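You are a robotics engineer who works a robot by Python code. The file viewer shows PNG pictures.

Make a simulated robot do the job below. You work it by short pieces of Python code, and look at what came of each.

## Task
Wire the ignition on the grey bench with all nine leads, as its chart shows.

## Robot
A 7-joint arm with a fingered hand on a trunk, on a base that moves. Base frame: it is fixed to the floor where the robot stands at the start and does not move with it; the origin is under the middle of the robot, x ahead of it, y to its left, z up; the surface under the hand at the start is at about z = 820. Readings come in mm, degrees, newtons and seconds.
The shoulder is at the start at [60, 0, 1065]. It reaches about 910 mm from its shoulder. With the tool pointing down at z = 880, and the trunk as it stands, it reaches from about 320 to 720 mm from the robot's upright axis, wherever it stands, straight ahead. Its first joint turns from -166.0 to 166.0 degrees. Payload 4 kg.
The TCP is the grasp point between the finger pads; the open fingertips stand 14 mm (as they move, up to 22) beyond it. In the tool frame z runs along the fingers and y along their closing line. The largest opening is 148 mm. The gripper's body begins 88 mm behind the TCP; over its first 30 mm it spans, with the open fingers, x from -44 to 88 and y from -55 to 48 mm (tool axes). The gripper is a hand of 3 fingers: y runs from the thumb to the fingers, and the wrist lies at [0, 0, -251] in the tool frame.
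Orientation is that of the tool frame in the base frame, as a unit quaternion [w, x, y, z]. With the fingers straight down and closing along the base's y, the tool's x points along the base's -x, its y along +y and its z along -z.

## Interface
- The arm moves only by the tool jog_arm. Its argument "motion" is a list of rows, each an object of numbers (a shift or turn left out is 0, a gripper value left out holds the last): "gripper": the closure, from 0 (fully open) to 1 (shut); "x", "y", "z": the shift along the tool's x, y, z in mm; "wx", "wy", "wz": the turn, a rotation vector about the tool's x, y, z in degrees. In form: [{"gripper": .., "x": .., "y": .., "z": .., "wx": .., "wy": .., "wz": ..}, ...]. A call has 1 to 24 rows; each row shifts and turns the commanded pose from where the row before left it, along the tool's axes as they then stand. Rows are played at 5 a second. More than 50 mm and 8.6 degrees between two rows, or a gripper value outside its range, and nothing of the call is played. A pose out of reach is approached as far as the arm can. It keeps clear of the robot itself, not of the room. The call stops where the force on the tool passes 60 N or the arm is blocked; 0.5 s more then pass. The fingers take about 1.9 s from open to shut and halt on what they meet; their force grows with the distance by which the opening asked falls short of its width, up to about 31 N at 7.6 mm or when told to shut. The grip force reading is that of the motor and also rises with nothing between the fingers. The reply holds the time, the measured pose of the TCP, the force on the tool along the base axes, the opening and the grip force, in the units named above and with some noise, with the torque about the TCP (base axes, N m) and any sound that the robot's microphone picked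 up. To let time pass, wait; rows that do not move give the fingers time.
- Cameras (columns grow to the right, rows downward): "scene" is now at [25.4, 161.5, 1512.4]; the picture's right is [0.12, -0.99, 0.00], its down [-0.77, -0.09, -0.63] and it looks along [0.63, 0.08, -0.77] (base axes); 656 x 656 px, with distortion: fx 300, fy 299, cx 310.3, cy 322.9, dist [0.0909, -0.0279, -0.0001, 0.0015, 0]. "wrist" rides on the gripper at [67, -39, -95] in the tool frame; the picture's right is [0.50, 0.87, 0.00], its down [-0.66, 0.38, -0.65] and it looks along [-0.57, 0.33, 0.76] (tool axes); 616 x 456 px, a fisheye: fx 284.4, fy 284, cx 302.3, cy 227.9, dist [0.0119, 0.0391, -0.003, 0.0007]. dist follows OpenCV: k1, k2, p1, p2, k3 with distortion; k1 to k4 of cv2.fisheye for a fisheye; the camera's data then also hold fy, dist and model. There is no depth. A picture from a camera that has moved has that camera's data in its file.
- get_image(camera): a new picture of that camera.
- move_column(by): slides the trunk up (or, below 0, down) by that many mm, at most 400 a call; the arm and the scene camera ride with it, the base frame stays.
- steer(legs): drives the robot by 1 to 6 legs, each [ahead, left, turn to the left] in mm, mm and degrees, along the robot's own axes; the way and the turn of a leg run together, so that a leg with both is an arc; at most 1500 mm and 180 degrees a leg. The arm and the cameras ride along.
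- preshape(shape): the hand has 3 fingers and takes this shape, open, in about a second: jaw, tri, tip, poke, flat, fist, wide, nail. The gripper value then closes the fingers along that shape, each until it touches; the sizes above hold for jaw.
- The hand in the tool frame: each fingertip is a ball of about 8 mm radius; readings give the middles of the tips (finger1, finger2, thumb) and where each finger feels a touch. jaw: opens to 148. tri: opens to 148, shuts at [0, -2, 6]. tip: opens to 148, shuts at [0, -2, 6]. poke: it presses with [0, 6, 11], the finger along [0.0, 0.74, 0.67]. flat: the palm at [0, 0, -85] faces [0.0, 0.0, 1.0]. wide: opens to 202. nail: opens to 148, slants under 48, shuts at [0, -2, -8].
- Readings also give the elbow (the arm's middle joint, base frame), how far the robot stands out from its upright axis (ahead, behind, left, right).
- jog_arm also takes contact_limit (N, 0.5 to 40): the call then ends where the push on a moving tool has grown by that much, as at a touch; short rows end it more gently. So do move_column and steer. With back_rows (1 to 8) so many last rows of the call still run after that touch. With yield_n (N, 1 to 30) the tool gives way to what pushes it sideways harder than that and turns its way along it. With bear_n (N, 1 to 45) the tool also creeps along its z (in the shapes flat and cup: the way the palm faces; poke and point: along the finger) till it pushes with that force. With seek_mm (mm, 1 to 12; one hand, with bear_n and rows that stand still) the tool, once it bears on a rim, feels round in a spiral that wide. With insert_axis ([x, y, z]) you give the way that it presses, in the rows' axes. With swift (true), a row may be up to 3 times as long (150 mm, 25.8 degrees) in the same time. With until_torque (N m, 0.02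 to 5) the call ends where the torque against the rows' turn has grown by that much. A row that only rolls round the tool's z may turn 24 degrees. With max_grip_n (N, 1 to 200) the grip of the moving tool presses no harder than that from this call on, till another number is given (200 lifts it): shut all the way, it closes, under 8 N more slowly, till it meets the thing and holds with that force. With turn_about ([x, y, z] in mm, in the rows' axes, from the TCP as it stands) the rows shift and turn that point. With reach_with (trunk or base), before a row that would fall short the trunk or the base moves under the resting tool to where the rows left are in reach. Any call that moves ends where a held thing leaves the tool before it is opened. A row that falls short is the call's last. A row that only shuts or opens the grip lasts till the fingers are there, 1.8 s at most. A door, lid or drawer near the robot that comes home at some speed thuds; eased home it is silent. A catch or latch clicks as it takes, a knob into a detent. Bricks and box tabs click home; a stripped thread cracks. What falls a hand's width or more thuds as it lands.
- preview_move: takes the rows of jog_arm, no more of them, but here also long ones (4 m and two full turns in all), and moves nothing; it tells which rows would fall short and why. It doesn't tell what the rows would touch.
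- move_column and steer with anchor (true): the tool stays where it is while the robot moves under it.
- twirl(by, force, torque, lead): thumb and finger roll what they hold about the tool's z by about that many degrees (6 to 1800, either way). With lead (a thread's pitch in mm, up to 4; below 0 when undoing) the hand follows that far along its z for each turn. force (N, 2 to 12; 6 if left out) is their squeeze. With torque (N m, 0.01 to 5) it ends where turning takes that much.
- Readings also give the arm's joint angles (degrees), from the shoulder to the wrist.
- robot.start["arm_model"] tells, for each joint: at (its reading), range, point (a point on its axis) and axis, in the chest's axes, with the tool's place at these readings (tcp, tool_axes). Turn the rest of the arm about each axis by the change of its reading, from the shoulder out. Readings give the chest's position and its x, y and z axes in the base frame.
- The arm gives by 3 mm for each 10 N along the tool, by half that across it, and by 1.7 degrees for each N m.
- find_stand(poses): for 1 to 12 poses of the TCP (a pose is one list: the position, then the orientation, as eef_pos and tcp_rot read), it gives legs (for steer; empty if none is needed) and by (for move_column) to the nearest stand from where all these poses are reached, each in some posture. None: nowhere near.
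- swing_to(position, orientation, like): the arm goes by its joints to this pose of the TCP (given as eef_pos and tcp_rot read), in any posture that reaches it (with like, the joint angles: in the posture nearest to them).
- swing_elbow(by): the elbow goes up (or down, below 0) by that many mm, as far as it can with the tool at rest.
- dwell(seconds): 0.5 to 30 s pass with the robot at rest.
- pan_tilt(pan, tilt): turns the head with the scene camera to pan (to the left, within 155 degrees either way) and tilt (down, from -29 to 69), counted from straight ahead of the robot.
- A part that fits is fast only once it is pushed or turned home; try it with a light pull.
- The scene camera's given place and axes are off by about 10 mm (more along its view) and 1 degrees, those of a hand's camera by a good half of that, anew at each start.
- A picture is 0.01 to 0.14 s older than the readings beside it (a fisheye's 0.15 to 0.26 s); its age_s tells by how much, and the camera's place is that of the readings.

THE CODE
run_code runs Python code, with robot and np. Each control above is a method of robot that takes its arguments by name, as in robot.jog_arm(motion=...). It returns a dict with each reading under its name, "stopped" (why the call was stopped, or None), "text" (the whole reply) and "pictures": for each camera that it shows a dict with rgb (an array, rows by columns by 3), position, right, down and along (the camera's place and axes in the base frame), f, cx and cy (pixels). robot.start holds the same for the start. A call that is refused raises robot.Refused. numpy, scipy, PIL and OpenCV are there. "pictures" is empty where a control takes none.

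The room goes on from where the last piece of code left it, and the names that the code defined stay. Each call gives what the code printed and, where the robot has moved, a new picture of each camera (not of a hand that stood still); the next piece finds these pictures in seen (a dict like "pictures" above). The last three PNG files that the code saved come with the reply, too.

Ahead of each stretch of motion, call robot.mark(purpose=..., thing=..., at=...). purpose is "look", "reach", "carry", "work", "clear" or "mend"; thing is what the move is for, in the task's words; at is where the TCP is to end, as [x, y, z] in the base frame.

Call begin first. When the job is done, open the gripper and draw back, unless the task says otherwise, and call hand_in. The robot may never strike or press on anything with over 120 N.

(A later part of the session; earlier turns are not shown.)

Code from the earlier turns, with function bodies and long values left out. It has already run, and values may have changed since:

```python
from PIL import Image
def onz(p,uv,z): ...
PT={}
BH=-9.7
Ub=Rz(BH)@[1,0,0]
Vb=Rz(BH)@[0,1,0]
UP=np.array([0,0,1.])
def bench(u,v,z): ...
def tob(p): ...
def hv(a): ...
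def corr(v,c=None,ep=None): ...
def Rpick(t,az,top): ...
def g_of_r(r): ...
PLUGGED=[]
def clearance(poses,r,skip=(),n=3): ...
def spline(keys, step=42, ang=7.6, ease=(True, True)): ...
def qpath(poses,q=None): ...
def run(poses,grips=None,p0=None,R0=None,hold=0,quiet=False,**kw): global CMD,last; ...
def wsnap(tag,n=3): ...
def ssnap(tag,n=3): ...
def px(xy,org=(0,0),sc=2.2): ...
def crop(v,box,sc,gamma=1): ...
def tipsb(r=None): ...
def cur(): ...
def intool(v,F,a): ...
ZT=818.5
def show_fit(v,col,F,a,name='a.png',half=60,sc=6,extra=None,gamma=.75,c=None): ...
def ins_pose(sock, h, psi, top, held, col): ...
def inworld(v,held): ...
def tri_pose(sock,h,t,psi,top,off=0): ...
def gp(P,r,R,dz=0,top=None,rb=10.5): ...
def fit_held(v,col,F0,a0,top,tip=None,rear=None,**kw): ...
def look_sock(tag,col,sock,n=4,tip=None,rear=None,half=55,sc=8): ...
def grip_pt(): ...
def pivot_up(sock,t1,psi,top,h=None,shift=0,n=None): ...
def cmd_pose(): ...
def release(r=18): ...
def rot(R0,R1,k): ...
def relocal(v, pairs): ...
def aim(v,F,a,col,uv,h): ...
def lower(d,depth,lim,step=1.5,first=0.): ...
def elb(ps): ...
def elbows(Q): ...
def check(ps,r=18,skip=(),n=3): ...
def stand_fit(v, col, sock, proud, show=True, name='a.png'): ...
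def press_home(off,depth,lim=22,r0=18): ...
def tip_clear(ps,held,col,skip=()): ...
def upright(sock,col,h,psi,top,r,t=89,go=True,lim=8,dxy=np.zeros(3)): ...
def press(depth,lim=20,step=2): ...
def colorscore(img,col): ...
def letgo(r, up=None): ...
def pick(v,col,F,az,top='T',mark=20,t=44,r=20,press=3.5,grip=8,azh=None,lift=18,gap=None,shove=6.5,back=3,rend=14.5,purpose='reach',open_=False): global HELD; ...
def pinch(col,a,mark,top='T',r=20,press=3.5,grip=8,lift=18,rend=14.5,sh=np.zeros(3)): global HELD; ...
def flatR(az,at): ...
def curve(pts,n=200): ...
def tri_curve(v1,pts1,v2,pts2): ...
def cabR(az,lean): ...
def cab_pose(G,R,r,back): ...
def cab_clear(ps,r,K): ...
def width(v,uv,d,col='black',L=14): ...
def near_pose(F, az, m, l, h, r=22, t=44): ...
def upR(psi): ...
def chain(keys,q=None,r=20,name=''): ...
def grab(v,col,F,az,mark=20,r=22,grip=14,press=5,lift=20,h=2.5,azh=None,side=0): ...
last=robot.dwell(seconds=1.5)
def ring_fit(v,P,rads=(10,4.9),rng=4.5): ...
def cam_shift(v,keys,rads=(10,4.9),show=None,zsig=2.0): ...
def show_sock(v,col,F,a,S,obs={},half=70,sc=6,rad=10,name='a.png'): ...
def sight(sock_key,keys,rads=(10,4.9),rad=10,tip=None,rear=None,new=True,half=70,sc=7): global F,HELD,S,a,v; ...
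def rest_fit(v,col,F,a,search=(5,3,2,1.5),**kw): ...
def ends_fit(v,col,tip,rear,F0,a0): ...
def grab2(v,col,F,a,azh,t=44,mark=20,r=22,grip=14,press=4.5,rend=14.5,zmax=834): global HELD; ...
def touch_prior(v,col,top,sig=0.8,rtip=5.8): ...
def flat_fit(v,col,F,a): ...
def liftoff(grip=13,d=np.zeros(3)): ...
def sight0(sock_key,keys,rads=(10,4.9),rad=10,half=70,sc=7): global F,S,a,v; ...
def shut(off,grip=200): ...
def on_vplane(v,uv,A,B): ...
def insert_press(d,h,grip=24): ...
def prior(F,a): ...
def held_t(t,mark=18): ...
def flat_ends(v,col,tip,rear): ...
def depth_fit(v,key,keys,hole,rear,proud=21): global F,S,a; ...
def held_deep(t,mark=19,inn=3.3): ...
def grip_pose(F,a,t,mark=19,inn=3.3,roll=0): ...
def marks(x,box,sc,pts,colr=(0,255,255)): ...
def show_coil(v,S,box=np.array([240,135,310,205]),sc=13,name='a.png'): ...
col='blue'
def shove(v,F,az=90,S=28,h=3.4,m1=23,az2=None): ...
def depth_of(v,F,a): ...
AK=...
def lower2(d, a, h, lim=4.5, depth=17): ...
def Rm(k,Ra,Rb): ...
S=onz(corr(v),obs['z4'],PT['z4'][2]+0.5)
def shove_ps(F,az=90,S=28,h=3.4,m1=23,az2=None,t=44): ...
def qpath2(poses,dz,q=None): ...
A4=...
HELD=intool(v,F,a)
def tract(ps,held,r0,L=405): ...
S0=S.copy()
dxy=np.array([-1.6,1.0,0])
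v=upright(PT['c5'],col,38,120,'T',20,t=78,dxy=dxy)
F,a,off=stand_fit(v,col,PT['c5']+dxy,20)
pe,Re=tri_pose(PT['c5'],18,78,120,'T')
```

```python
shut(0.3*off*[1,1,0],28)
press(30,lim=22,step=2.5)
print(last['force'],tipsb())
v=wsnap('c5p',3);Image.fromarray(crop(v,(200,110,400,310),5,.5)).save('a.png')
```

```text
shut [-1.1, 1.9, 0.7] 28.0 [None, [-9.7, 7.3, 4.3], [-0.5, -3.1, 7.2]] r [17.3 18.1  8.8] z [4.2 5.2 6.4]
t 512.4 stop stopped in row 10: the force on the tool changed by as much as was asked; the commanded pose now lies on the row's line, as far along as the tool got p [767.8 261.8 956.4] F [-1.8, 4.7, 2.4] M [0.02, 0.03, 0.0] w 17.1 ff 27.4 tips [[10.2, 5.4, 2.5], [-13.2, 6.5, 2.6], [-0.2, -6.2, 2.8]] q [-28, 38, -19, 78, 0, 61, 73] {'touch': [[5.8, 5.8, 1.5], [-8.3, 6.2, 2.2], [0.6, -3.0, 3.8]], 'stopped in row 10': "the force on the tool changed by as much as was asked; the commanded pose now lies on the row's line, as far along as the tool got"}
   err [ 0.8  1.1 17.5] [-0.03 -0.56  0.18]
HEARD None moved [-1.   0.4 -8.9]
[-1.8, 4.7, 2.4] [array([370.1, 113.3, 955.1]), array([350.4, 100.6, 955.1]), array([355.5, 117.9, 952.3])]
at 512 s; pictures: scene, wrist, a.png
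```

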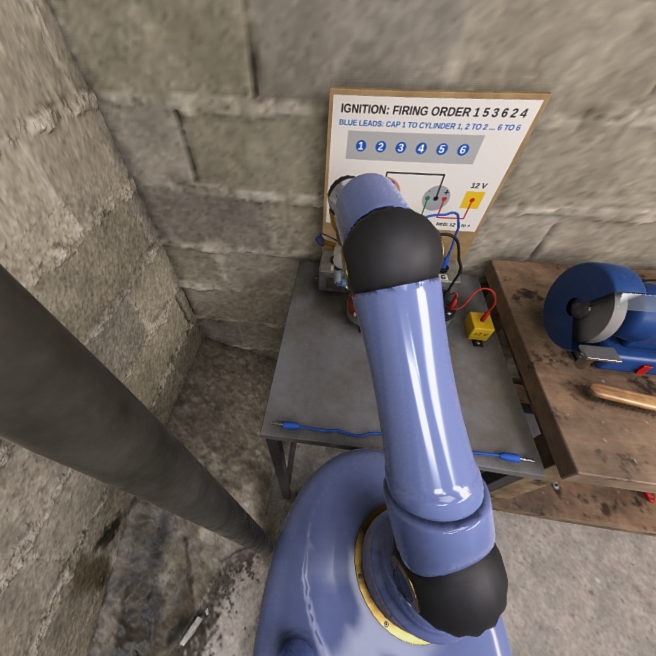

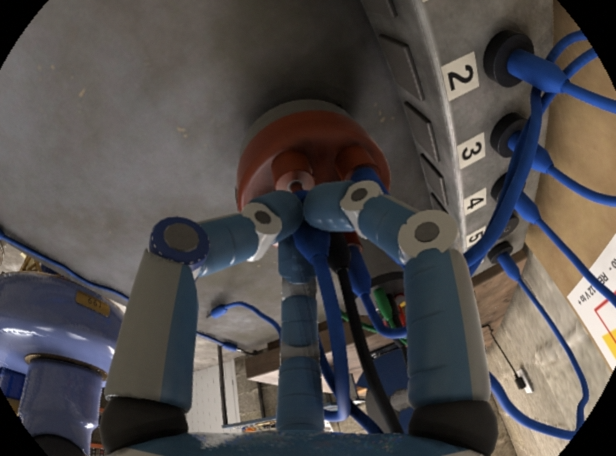

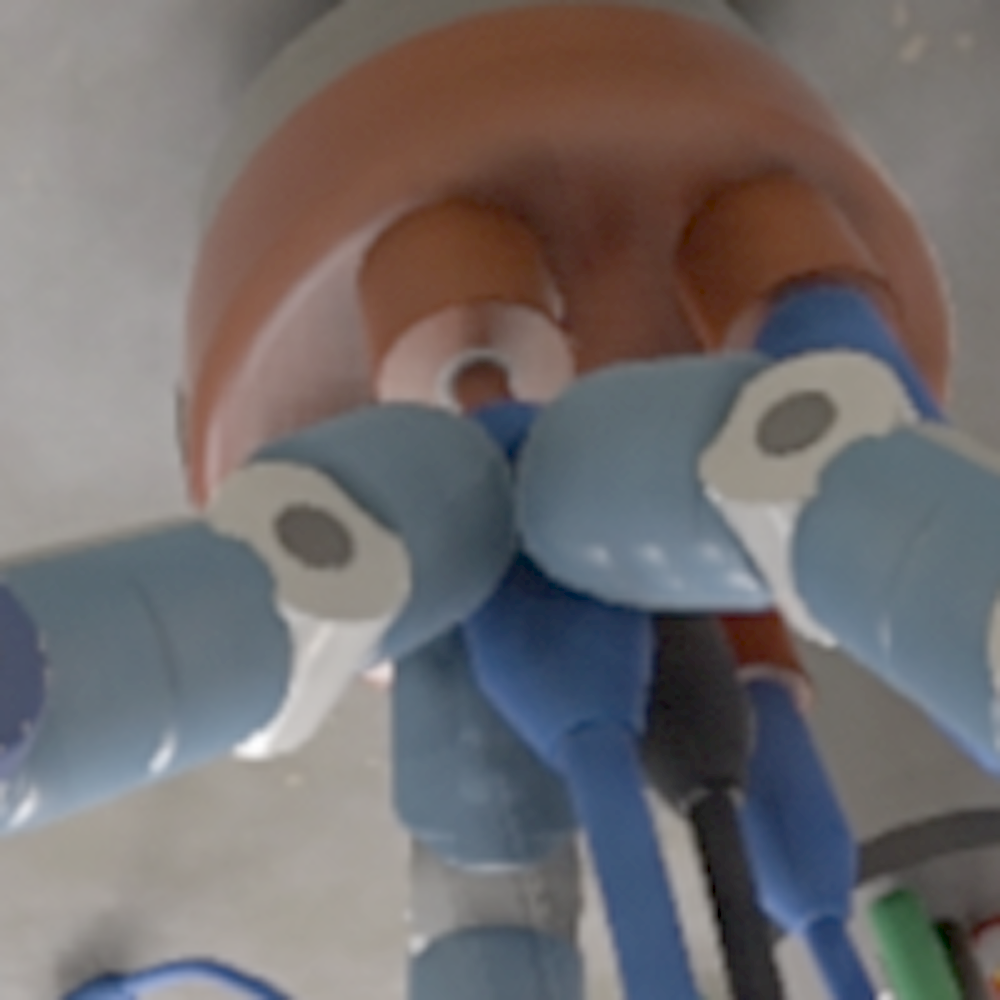

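```python
depth_fit(v,'c5',['c5'],px((483,382),(200,110),5),px((600,738),(200,110),5),proud=13)
print(a, F+30*a-S, robot.dwell(seconds=0.5)['force'])
```

```text
c5 [-1.5  1.2] 8.1 | 
shift [-1.5  1.1 -0.1] res [ 0. -0.]
[359.79 109.3  923.94] [358.9  109.96 923.94]
(38, 0.36)
F_tool [-1.3  0.1 20.2] t 76.0 skew -0.4 marks [18.3, 18.7, 15.3] dist [11.6, 11.9, 10.4]
front-S [-0.25 -0.49 12.75] tip [ -0.41   0.48 -17.23] lean 1.868667649906956
box (np.int64(220), np.int64(130), np.int64(380), np.int64(290)) sc 6
[ 0.    0.03 -1.  ] [ -0.32   0.54 -17.23] [-1.3, 5.5, 2.2]
at 513 s; pictures: scene, wrist, b.png
```

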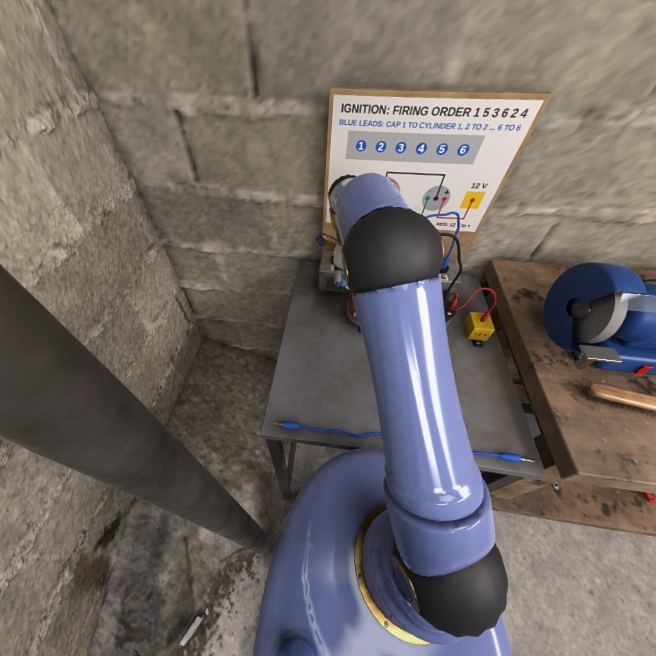

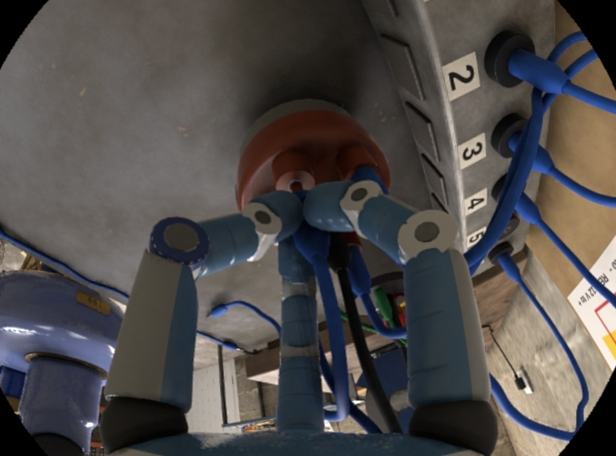

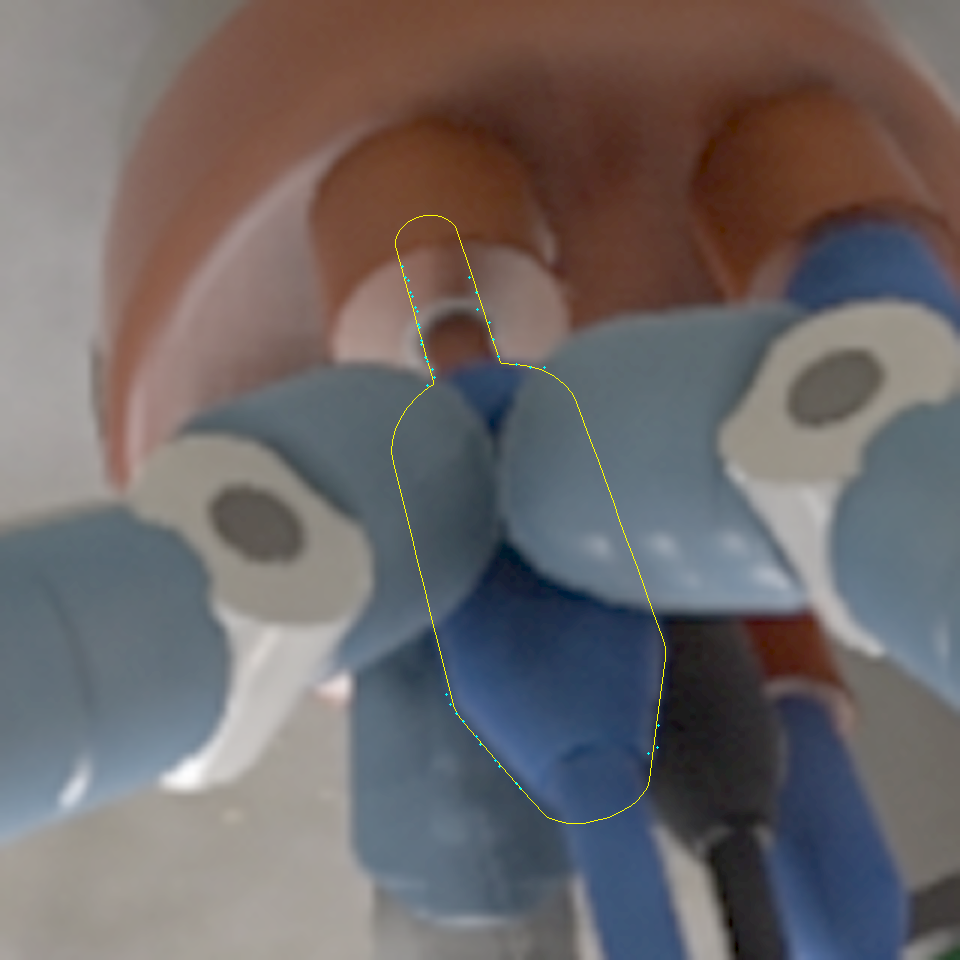

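```python
p1,R0=cmd_pose();pa=cur()[0];d=np.array([-0.7,2.9,0])
run([(p1+d,R0)]+[(p1+d-[0,0,2.5*(i+1)],R0) for i in range(9)],None,p1,R0,contact_limit=23);print('HEARD',last.get('heard'),'moved',(cur()[0]-pa).round(1))
print(last['force'],tipsb())
v=wsnap('c5p',3);Image.fromarray(crop(v,(200,110,400,310),5,.5)).save('a.png')
```

```text
t 515.1 stop None p [767.1 262.4 943.3] F [-1.7, 3.9, 19.6] M [-0.13, -0.01, 0.03] w 16.9 ff 27.9 tips [[10.2, 5.4, 2.5], [-13.1, 7.4, 3.2], [-0.2, -5.8, 3.7]] q [-28, 40, -19, 79, 1, 59, 73] {'touch': [[6.2, 5.9, 2.5], [-8.0, 7.3, 2.7], [-0.6, -1.7, 3.4]], 'heard': 'snap'}
   err [-0.3 -0.5  9.6] [-0.15 -0.23 -0.46]
HEARD snap moved [ -0.6   1.3 -13.4]
[-1.7, 3.9, 19.6] [array([369.3, 113.7, 942. ]), array([350.2, 100.3, 941.7]), array([355. , 117.8, 938.4])]
at 515 s; pictures: scene, wrist, a.png
```

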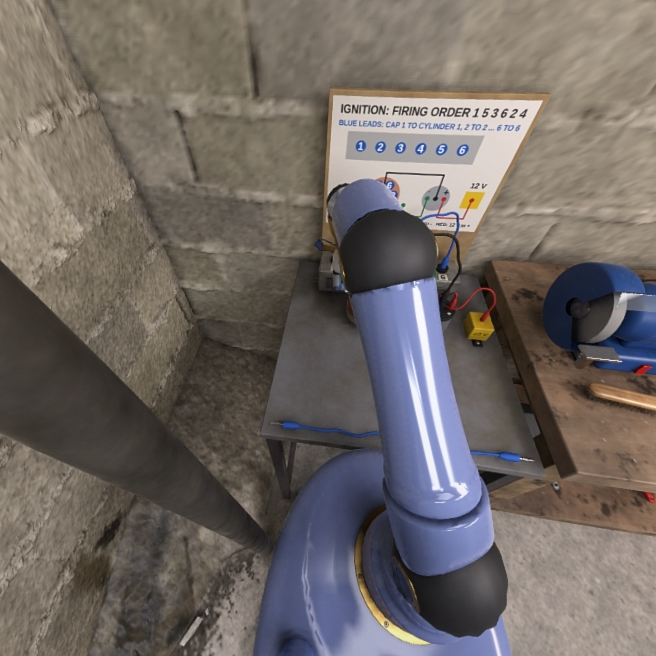

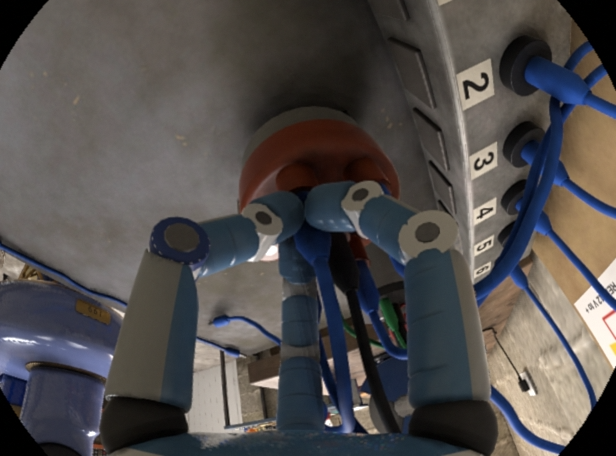

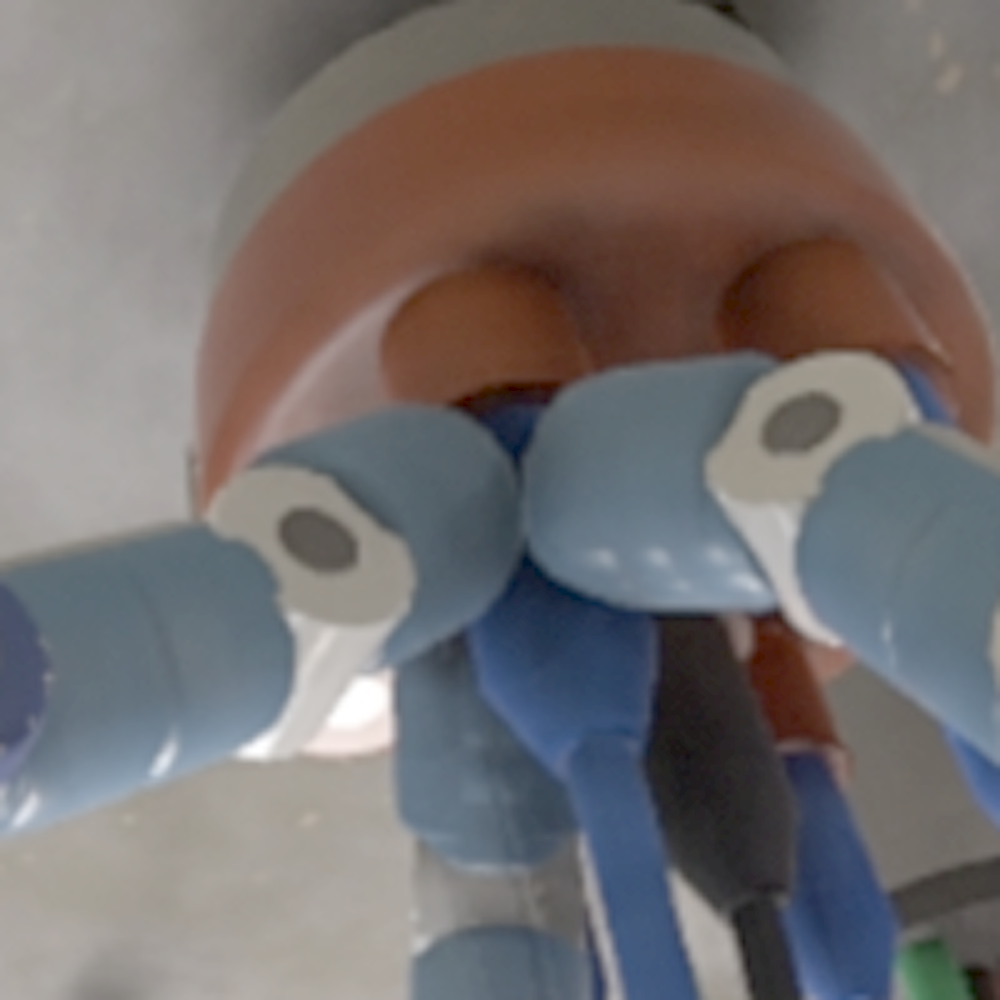

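```python
PLUGGED.append('c5')
th=hv(BH+120)
robot.mark(purpose='clear',thing='blue lead 5',at=list(cur()[0]+[0,0,60]+60*th))
p1,R1=letgo(21)
p1=cur()[0]
ps=[(p1+[0,0,z]+d*th,R1) for z,d in ((10,0),(26,0),(46,12),(57,40),(62,64))]
check(ps,21,skip=('c5','plc5','twc5'))
run(ps,None,p1,R1,hold=1)
v=wsnap('c5c',2);s=ssnap('c5c',3)
Image.fromarray(crop(s,(320,180,520,480),4,0.8)).save('a.png');Image.fromarray(crop(v,(0,0,616,456),2,0.8)).save('b.png')
```

```text
n 5 q end [-35.  34. -20.  78.  -1.  67.  80.   0.] qmin [-35.  34. -20.  77.  -1.  60.  73.] qmax [-28.  39. -19.  79.   0.  67.  80.   0.] pole min 243.0 end 243.0 elbow [ 412.  336. 1324.]
[('plc0', (8.3, 0, 17)), ('plc3', (8.5, 0, 9)), ('twc1', (17.6, 0, 16))]
t 518.1 stop None p [ 746.6  322.1 1004.2] F [0.0, -0.1, 0.5] M [0.0, 0.01, -0.02] w 26.0 ff 0.1 tips [[17.6, 10.6, 5.7], [-17.2, 10.0, 5.7], [-0.3, -20.8, 5.8]] q [-35, 34, -19, 77, -1, 68, 80] {}
   err [0.5 0.7 1.5] [ 0.12  0.42 -0.15]
at 518 s; pictures: scene, wrist, a.png, b.png
```

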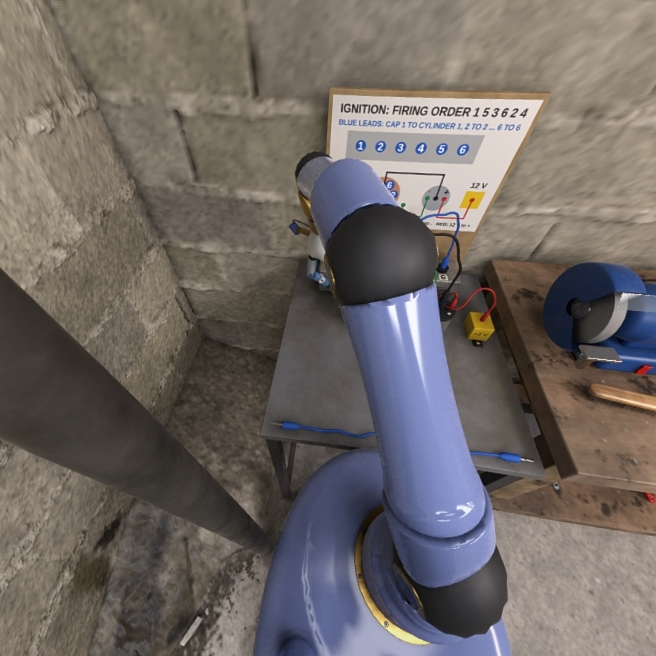

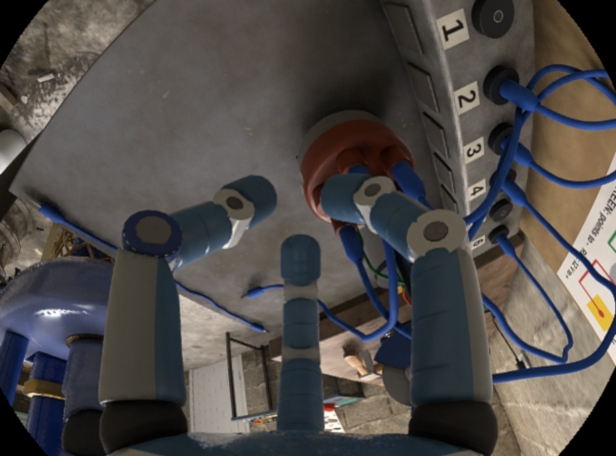

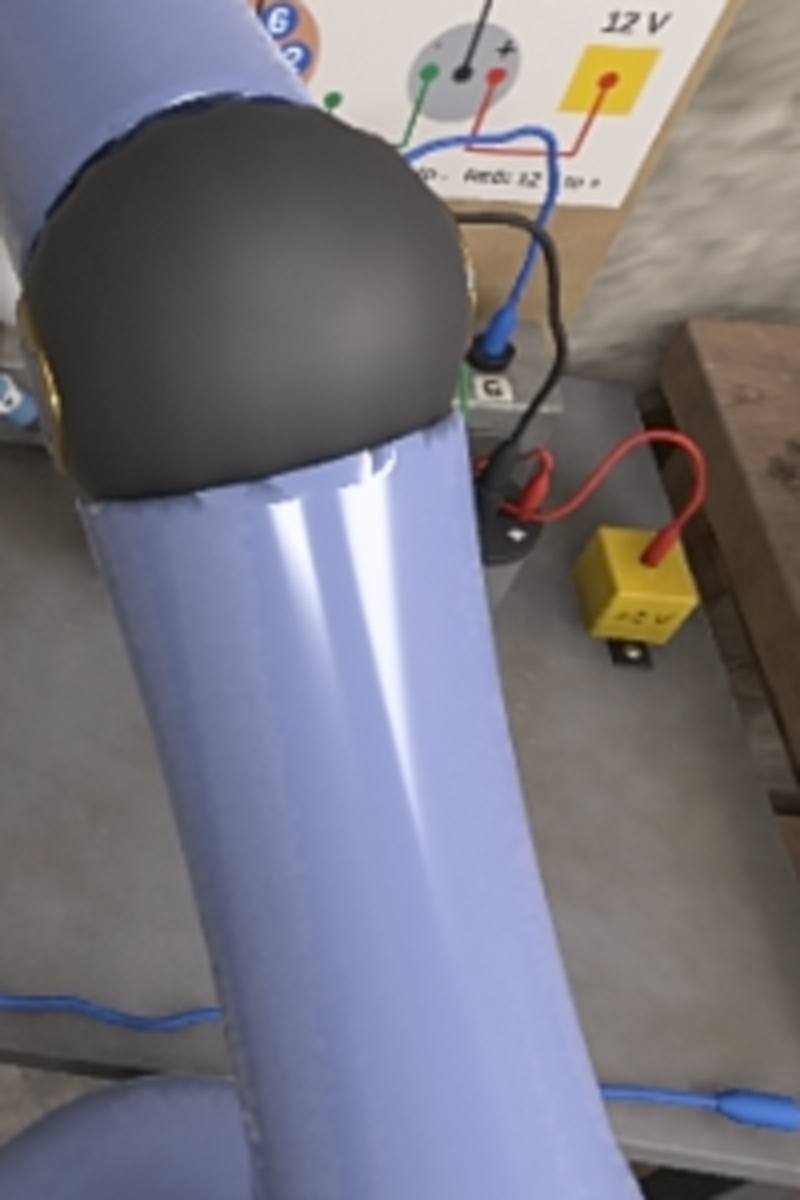

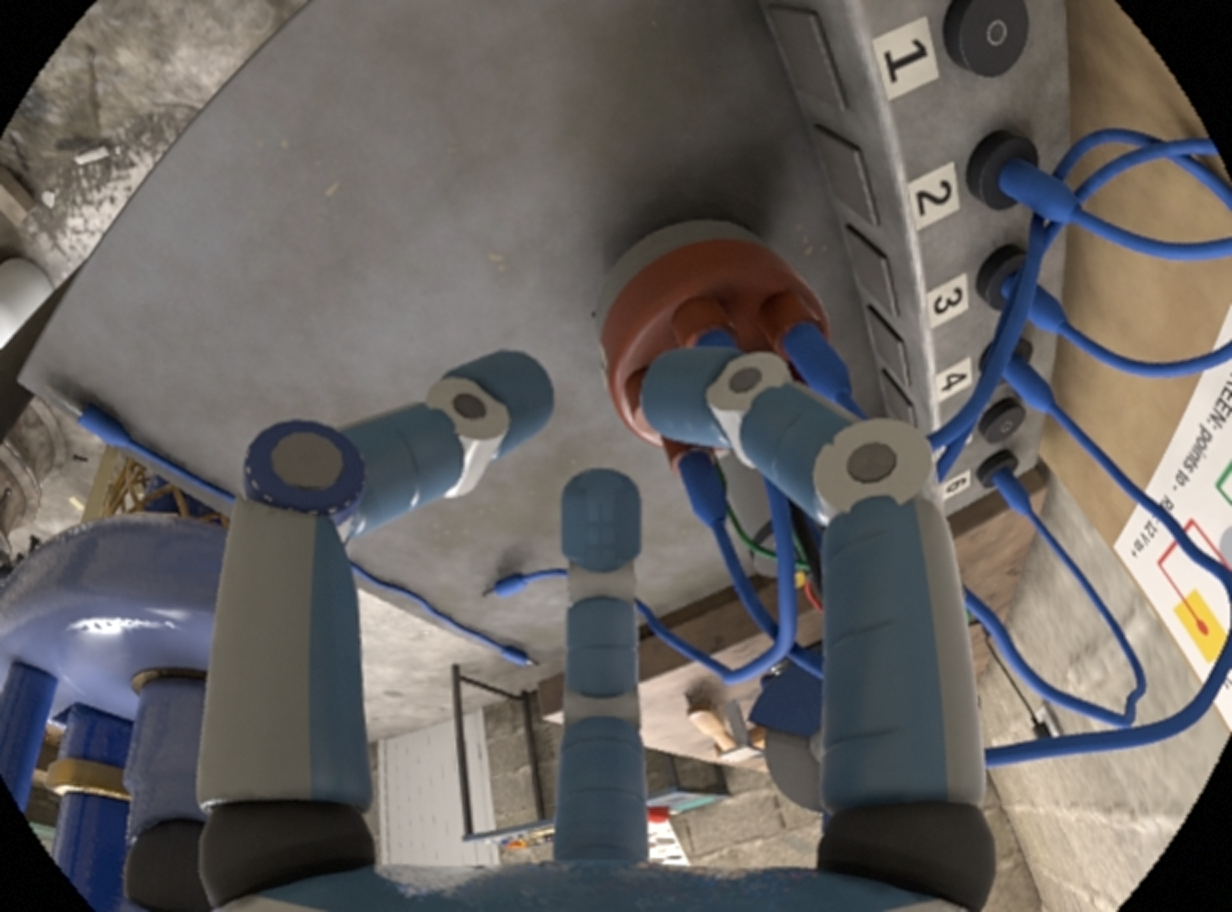

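```python
q=corr(v);T_=onz(q,px((484,595),(0,0),2),ZT+3);B_=onz(q,px((527,580),(0,0),2),ZT+12);print(tob(T_),tob(B_),np.linalg.norm(T_-B_))
qs=corr(s);T2=onz(qs,np.array([442,421.]),ZT+3);B2=onz(qs,np.array([430,393.]),ZT+12);print(tob(T2),tob(B2),np.linalg.norm(T2-B2))
# cable, from the earlier scene picture (same camera pose) and this wrist picture
sp=[(430,393),(420,372),(415,355),(414,320),(410,295),(398,278),(384,264),(376,262),(368,268)]
A5=tri_curve(v,[(283,286),(320,302),(340,321),(363,339),(380,334),(393,318),(392,270)],s,sp)
```

```text
[  75.78 -106.1   821.5 ] [ 128.34 -100.7   830.5 ] 53.5980093486949
[  77.5  -109.55  821.5 ] [139.01 -89.32 830.5 ] 65.38000636468088
[283 286] -> [193.8 -52.4 874.3] miss 0.2 j 42
[320 302] -> [248.7 -36.4 930.3] miss 0.8 j 83
[340 321] -> [269.7 -27.7 967.8] miss 0.2 j 104
[363 339] -> [ 293.2   -9.9 1003.2] miss 0.3 j 128
[380 334] -> [ 312.7    1.8 1008.7] miss 0.1 j 140
[393 318] -> [ 339.6   87.9 1029.5] miss 0.1 j 199
[392 270] -> [343.3 -40.4 930.2] miss 0.3 j 118
at 518 s; pictures: none, as the robot has not moved
```

```python
A5=np.array([bench(137,-90,832),bench(194,-58,874),bench(249,-38,930),bench(272,-27,968),bench(293,-10,1003),bench(318,35,1035),bench(345,85,1025),bench(359,107,985),bench(361,109,960)])
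az=-164;a=hv(BH+az)*np.cos(.2)-UP*np.sin(.2);F=bench(105,-100,828)
p0,R0=cur();print(tob(p0))
Rg=Rpick(43,BH+az,'T');ph=gp(F-20.5*a,22,Rg,26,'T')
keys=[(p0,R0),(bench(265,160,1005),upR(132)),(bench(180,90,995),upR(158)),(bench(110,-15,965),upR(188)),(bench(100,-85,915),Rm(.55,upR(195),Rg)),(ph,Rg)]
ps=spline(keys,step=44,ang=8);check(ps,22);print(qpath(ps)[:,[3,7]].round(0).T)
for nm,K in (('AK',AK),('A4',A4),('A5',A5)): print(nm,cab_clear(ps,22,K))
```

```text
[ 327.5   168.66 1004.49]
n 16 q end [ -8.  44. -20. 101.  -5.  76. -25.   0.] qmin [-34.  -0. -22.  81.  -5.  50. -26.] qmax [ -8.  44. -12. 131.   6.  76.  76.   0.] pole min 247.0 end 361.0 elbow [ 471.  233. 1281.]
[('table', (28.5, 15, 8)), ('plc5', (60.7, 0, 8)), ('plcoil', (68.7, 15, 28))]
[[ 81.  87.  93. 101. 108. 114. 120. 126. 130. 131. 127. 123. 119. 113. 105. 101.]
 [  0.   0.   0.   0.   0.   0.   0.   0.   0.   0.   0.   0.   0.   0.   0.   0.]]
AK [89.0, 102.0, 112.0, 120.0, 128.0, 142.0, 161.0, 183.0, 206.0, 210.0, 202.0, 172.0, 136.0, 98.0, 62.0, 49.0]
A4 [82.0, 88.0, 99.0, 109.0, 114.0, 122.0, 137.0, 156.0, 175.0, 190.0, 190.0, 184.0, 158.0, 120.0, 83.0, 65.0]
A5 [59.0, 70.0, 82.0, 91.0, 101.0, 109.0, 113.0, 117.0, 112.0, 104.0, 93.0, 82.0, 69.0, 53.0, 30.0, 7.0]
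at 518 s; pictures: none, as the robot has not moved
```

```python
robot.mark(purpose='reach',thing='blue lead 5, free plug',at=list(ph))
run(ps,[g_of_r(25)]*4+[g_of_r(22)]*(len(ps)-4),p0,R0,hold=2)
v=wsnap('r5',3);print(tipsb())
Image.fromarray(crop(v,(220,110,420,310),5,.6)).save('b.png')
```

```text
t 521.8 stop None p [498.7  95.8 864.9] F [0.2, -0.1, 0.2] M [-0.01, 0.01, 0.06] w 27.2 ff 0.0 tips [[18.5, 10.5, 5.2], [-19.5, 10.6, 6.7], [0.2, -21.8, 6.2]] q [-8, 45, -20, 101, -5, 76, -25] {'mean force': [0.07, 0.29, 0.13]}
   err [ 0.5 -0.3 -2. ] [0.15 0.29 0.47]
[array([119.7, -76.9, 853.9]), array([ 129.6, -113.6,  852.7]), array([ 101.7, -101.3,  875.3])]
at 522 s; pictures: scene, wrist, b.png
```

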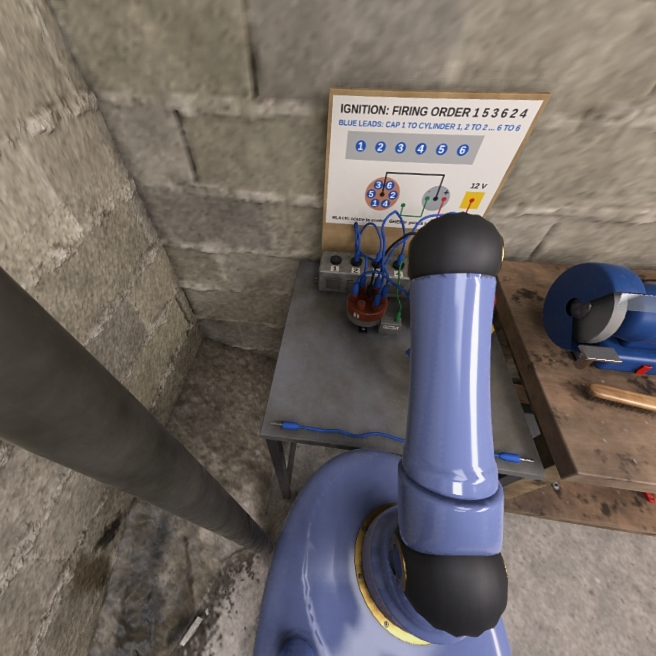

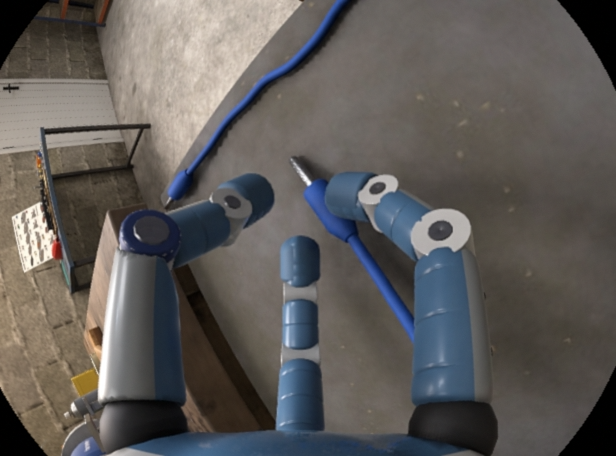

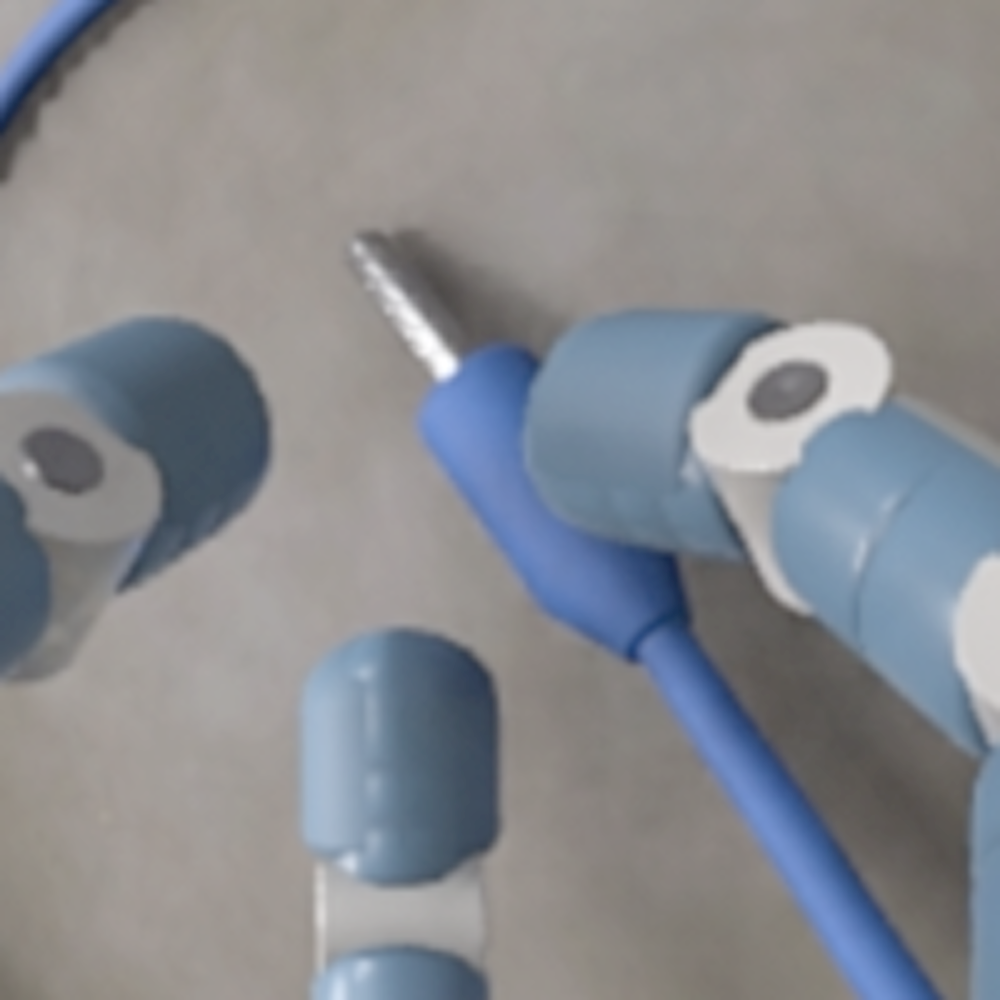

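```python
F,a,az=ends_fit(v,col,px((368,246),(220,110),5),px((660,640),(220,110),5),F,a);show_fit(v,col,F,a,half=80,sc=5)
```

```text
(84, 0.41) F [ 102.5 -102.2  829.6] az -161.1 pitch 16.7 mid z 835.1
box (np.int64(239), np.int64(114), np.int64(399), np.int64(274)) sc 5
at 522 s; pictures: a.png
```

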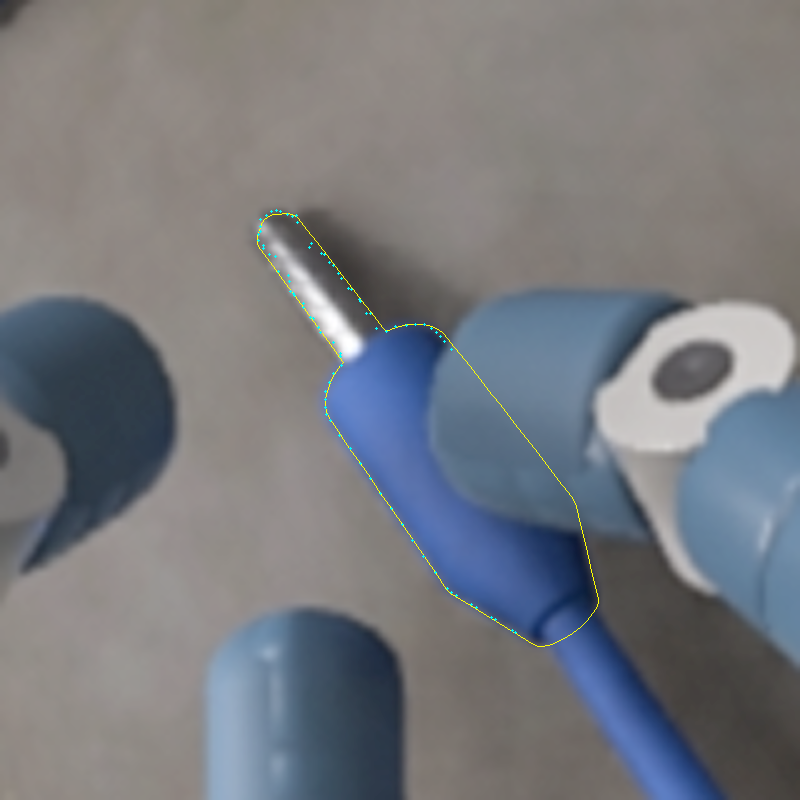

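```python
robot.mark(purpose='reach',thing='blue lead 5, free plug',at=list(F-21.5*a))
w=grab2(v,col,F,a,az,t=42,mark=21.5,press=3.5,rend=15,grip=15)
ok=last.get('touch') and all(t is not None for t in last['touch']);print(ok)
```

```text
touch True [-0.5, 0.1, 1.1] [[15.4, 13.7, 15.3], [-14.5, 14.1, 15.4], None] [array([115.9, -78.5, 829.5]), array([ 129.1, -114. ,  828.7]), array([  99.2, -104. ,  850.5])]
shut [-0.7, -1.0, 1.1] 14.8 [[7.4, 3.5, 2.3], [-7.1, 5.2, 2.8], [0.7, -10.9, 6.0]] [array([115.7, -86.2, 829.8]), array([ 124.1, -109.3,  830.2]), array([ 104.6, -102.7,  843.7])]
box (np.int64(220), np.int64(122), np.int64(380), np.int64(282)) sc 5
True
at 526 s; pictures: scene, wrist, a.png
```

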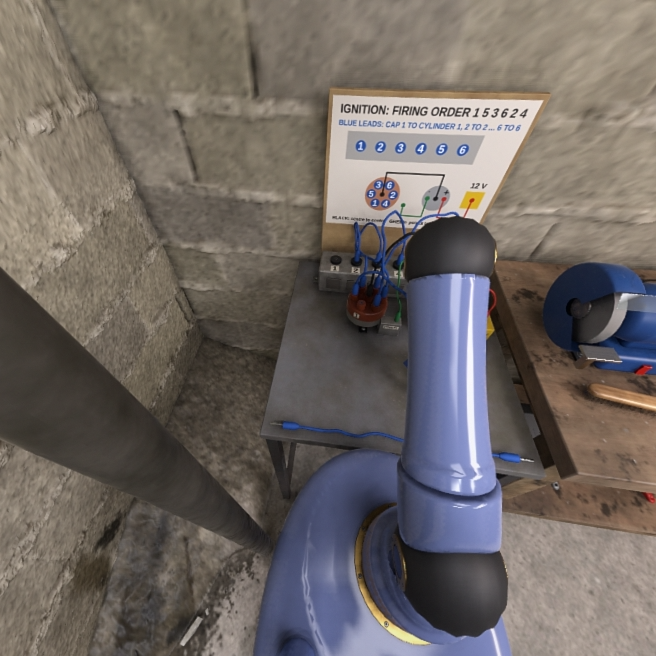

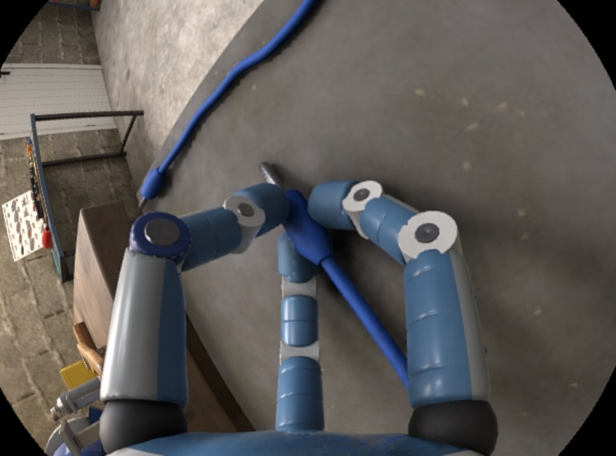

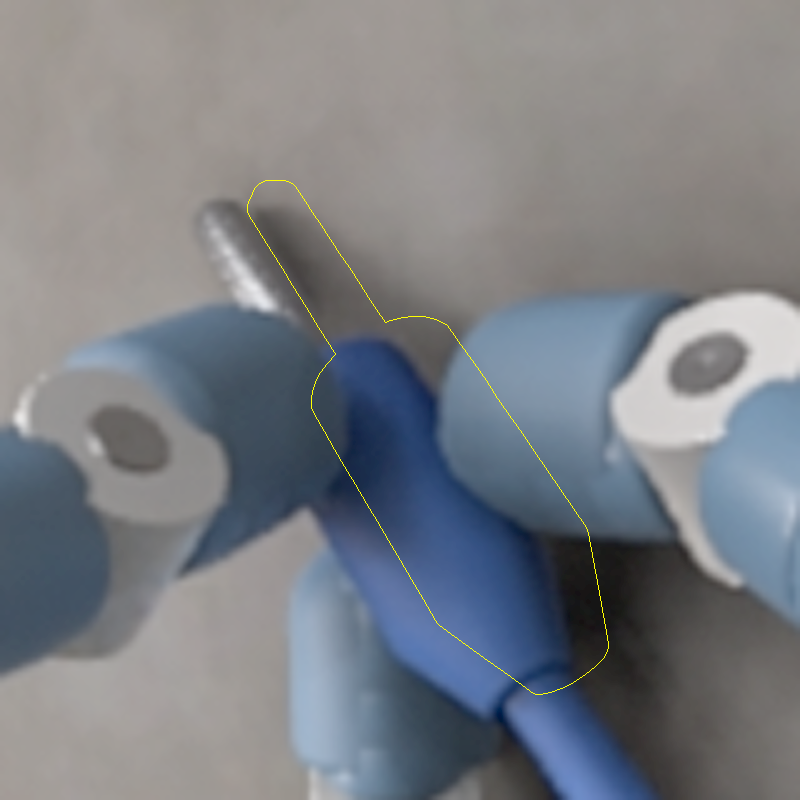

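```python
robot.mark(purpose='carry',thing='blue lead 5 to cylinder 5',at=list(PT['z5']+[0,0,60]))
w=liftoff(15,6*Ub+3*Vb)
print(last.get('touch'),last['finger_force'],last['force'])
Image.fromarray(crop(w,(210,121,370,281),5,.6)).save('b.png')
```

```text
t 526.8 stop None p [502.5  94.9 867.6] F [-1.0, -0.4, -0.9] M [0.0, -0.03, 0.04] w 22.2 ff 15.1 tips [[12.1, 6.1, 3.4], [-11.7, 7.3, 2.6], [0.1, -15.0, 3.7]] q [-9, 43, -20, 102, -6, 74, -26] {'touch': [[7.5, 2.9, 2.1], [-7.2, 6.3, 2.8], [0.6, -9.9, 6.4]]}
   err [ 0.6 -1.   0.8] [-0.1  -0.11  0.02]
box (np.int64(210), np.int64(121), np.int64(370), np.int64(281)) sc 5
[[7.5, 2.9, 2.1], [-7.2, 6.3, 2.8], [0.6, -9.9, 6.4]] 15.1 [-1.0, -0.4, -0.9]
at 527 s; pictures: scene, wrist, a.png, b.png
```

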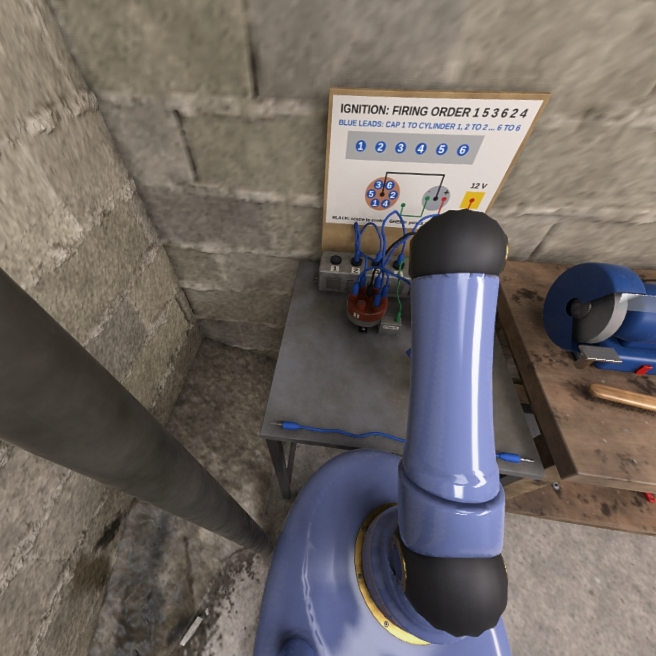

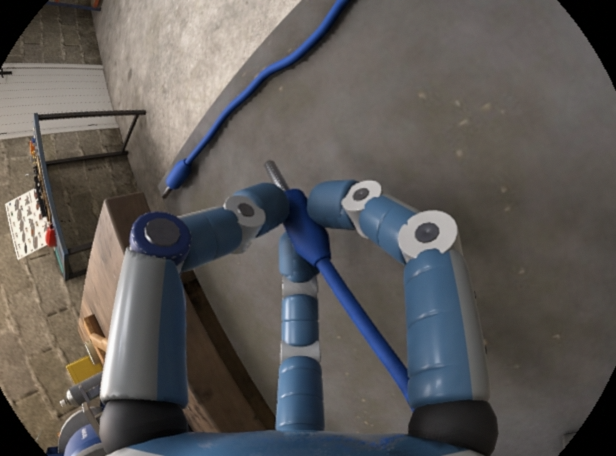

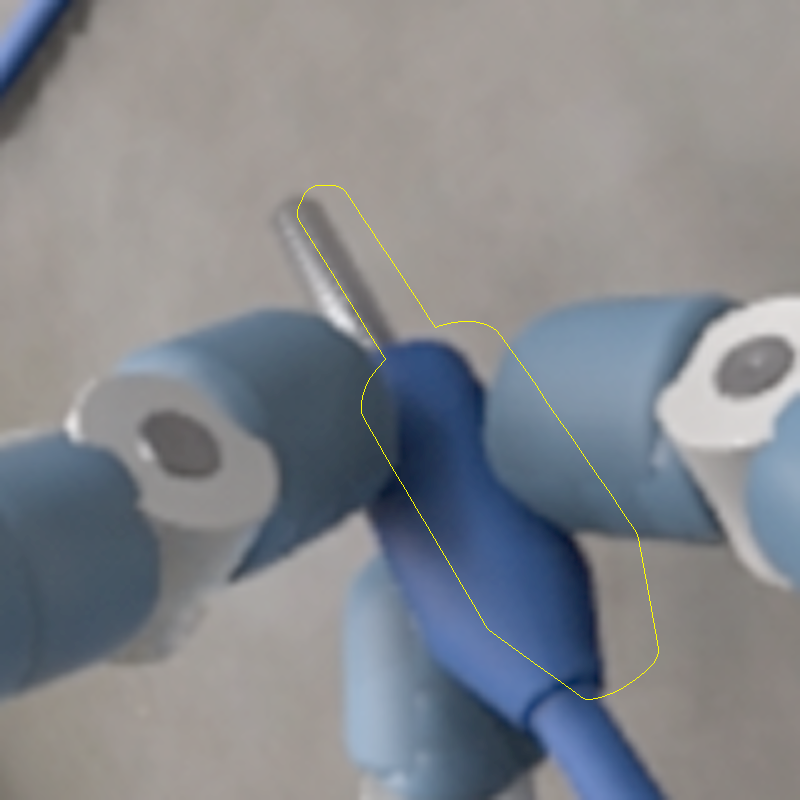

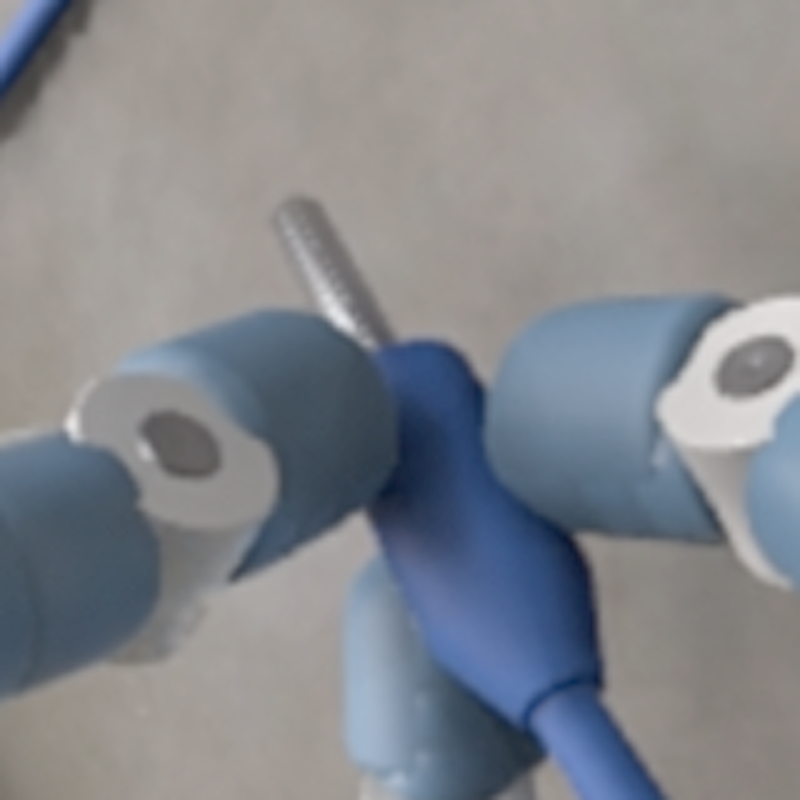

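```python
v=w
F,a=fit_held(v,col,*inworld(v,HELD),'T',tip=px((297,213),(210,121),5),rear=px((563,706),(210,121),5));HELD=intool(v,F,a);print(depth_of(v,F,a))
show_fit(v,col,F,a,half=80,sc=5,gamma=.6,c=np.array([290,201]))
A6=np.array([bench(394,50,960),bench(397,45,995),bench(402,29,1045),bench(408,3,1070),bench(427,-24,1090),bench(463,-80,1094),bench(495,-122,1080),bench(511,-143,1010)])
for psi in (160,170,180,190):
    p,R=ins_pose(PT['z5'],16,psi,'T',HELD,col);p2,R2=ins_pose(PT['z5'],-30,psi,'T',HELD,col)
    Q=qpath([(p+[0,0,150]-100*Ub,R),(p+[0,0,130]+20*Ub,R),(p+[0,0,75]+20*Ub,R),(p,R),(p2,R2)])
    print(psi,Q[-1].round(0),Q[:,3].round(0),Q[:,-1].round(1),clearance([(p,R),(p2,R2)],14,skip=('z5','well5')),'A6',cab_clear([(p,R),(p2,R2)],14,A6),'AK',cab_clear([(p,R),(p2,R2)],14,AK),'A4',cab_clear([(p,R),(p2,R2)],14,A4))
```

```text
(63, 0.7) F_tool [-1.  -6.3 16.6] t 63.2 skew 0.2 marks [17.4, 18.6, 7.6] dist [14.0, 12.3, 13.6]
5.5
box (np.int64(210), np.int64(121), np.int64(370), np.int64(281)) sc 5
160 [  2.  77. -40.   9.  33.  78.  13.  39.] [74.  9.  9.  9.  9.] [ 0.   4.1  8.5 33.6 39.2] [('block', (7.7, 1, 0)), ('plz4', (20.4, 1, 11)), ('plz6', (20.7, 1, 19))] A6 [-43.0, -25.0] AK [23.0, -7.0] A4 [22.0, 11.0]
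170 [ -3.  51. -19.  64.  20.  40.  -8.   0.] [75. 13. 39. 60. 64.] [0.  1.8 0.  0.  0. ] [('block', (7.7, 1, 0)), ('plz4', (17.9, 1, 11)), ('plz6', (18.7, 1, 19))] A6 [-44.0, -19.0] AK [21.0, -8.0] A4 [18.0, 8.0]
180 [  1.  51. -15.  64.  23.  41. -22.   0.] [74. 13. 38. 60. 64.] [0.  2.2 0.  0.  0. ] [('block', (7.7, 1, 0)), ('plz4', (16.9, 1, 11)), ('plz6', (18.2, 1, 19))] A6 [-37.0, -13.0] AK [23.0, -4.0] A4 [16.0, 5.0]
190 [ 13.  79.  55.   6. -45.  80. -19.  37.] [72.  6.  6.  6.  6.] [ 0.   6.9  6.6 31.4 37. ] [('block', (7.7, 1, 0)), ('plz4', (17.5, 1, 11)), ('plz6', (19.2, 1, 19))] A6 [-33.0, -7.0] AK [28.0, 5.0] A4 [17.0, 7.0]
at 527 s; pictures: a.png
```

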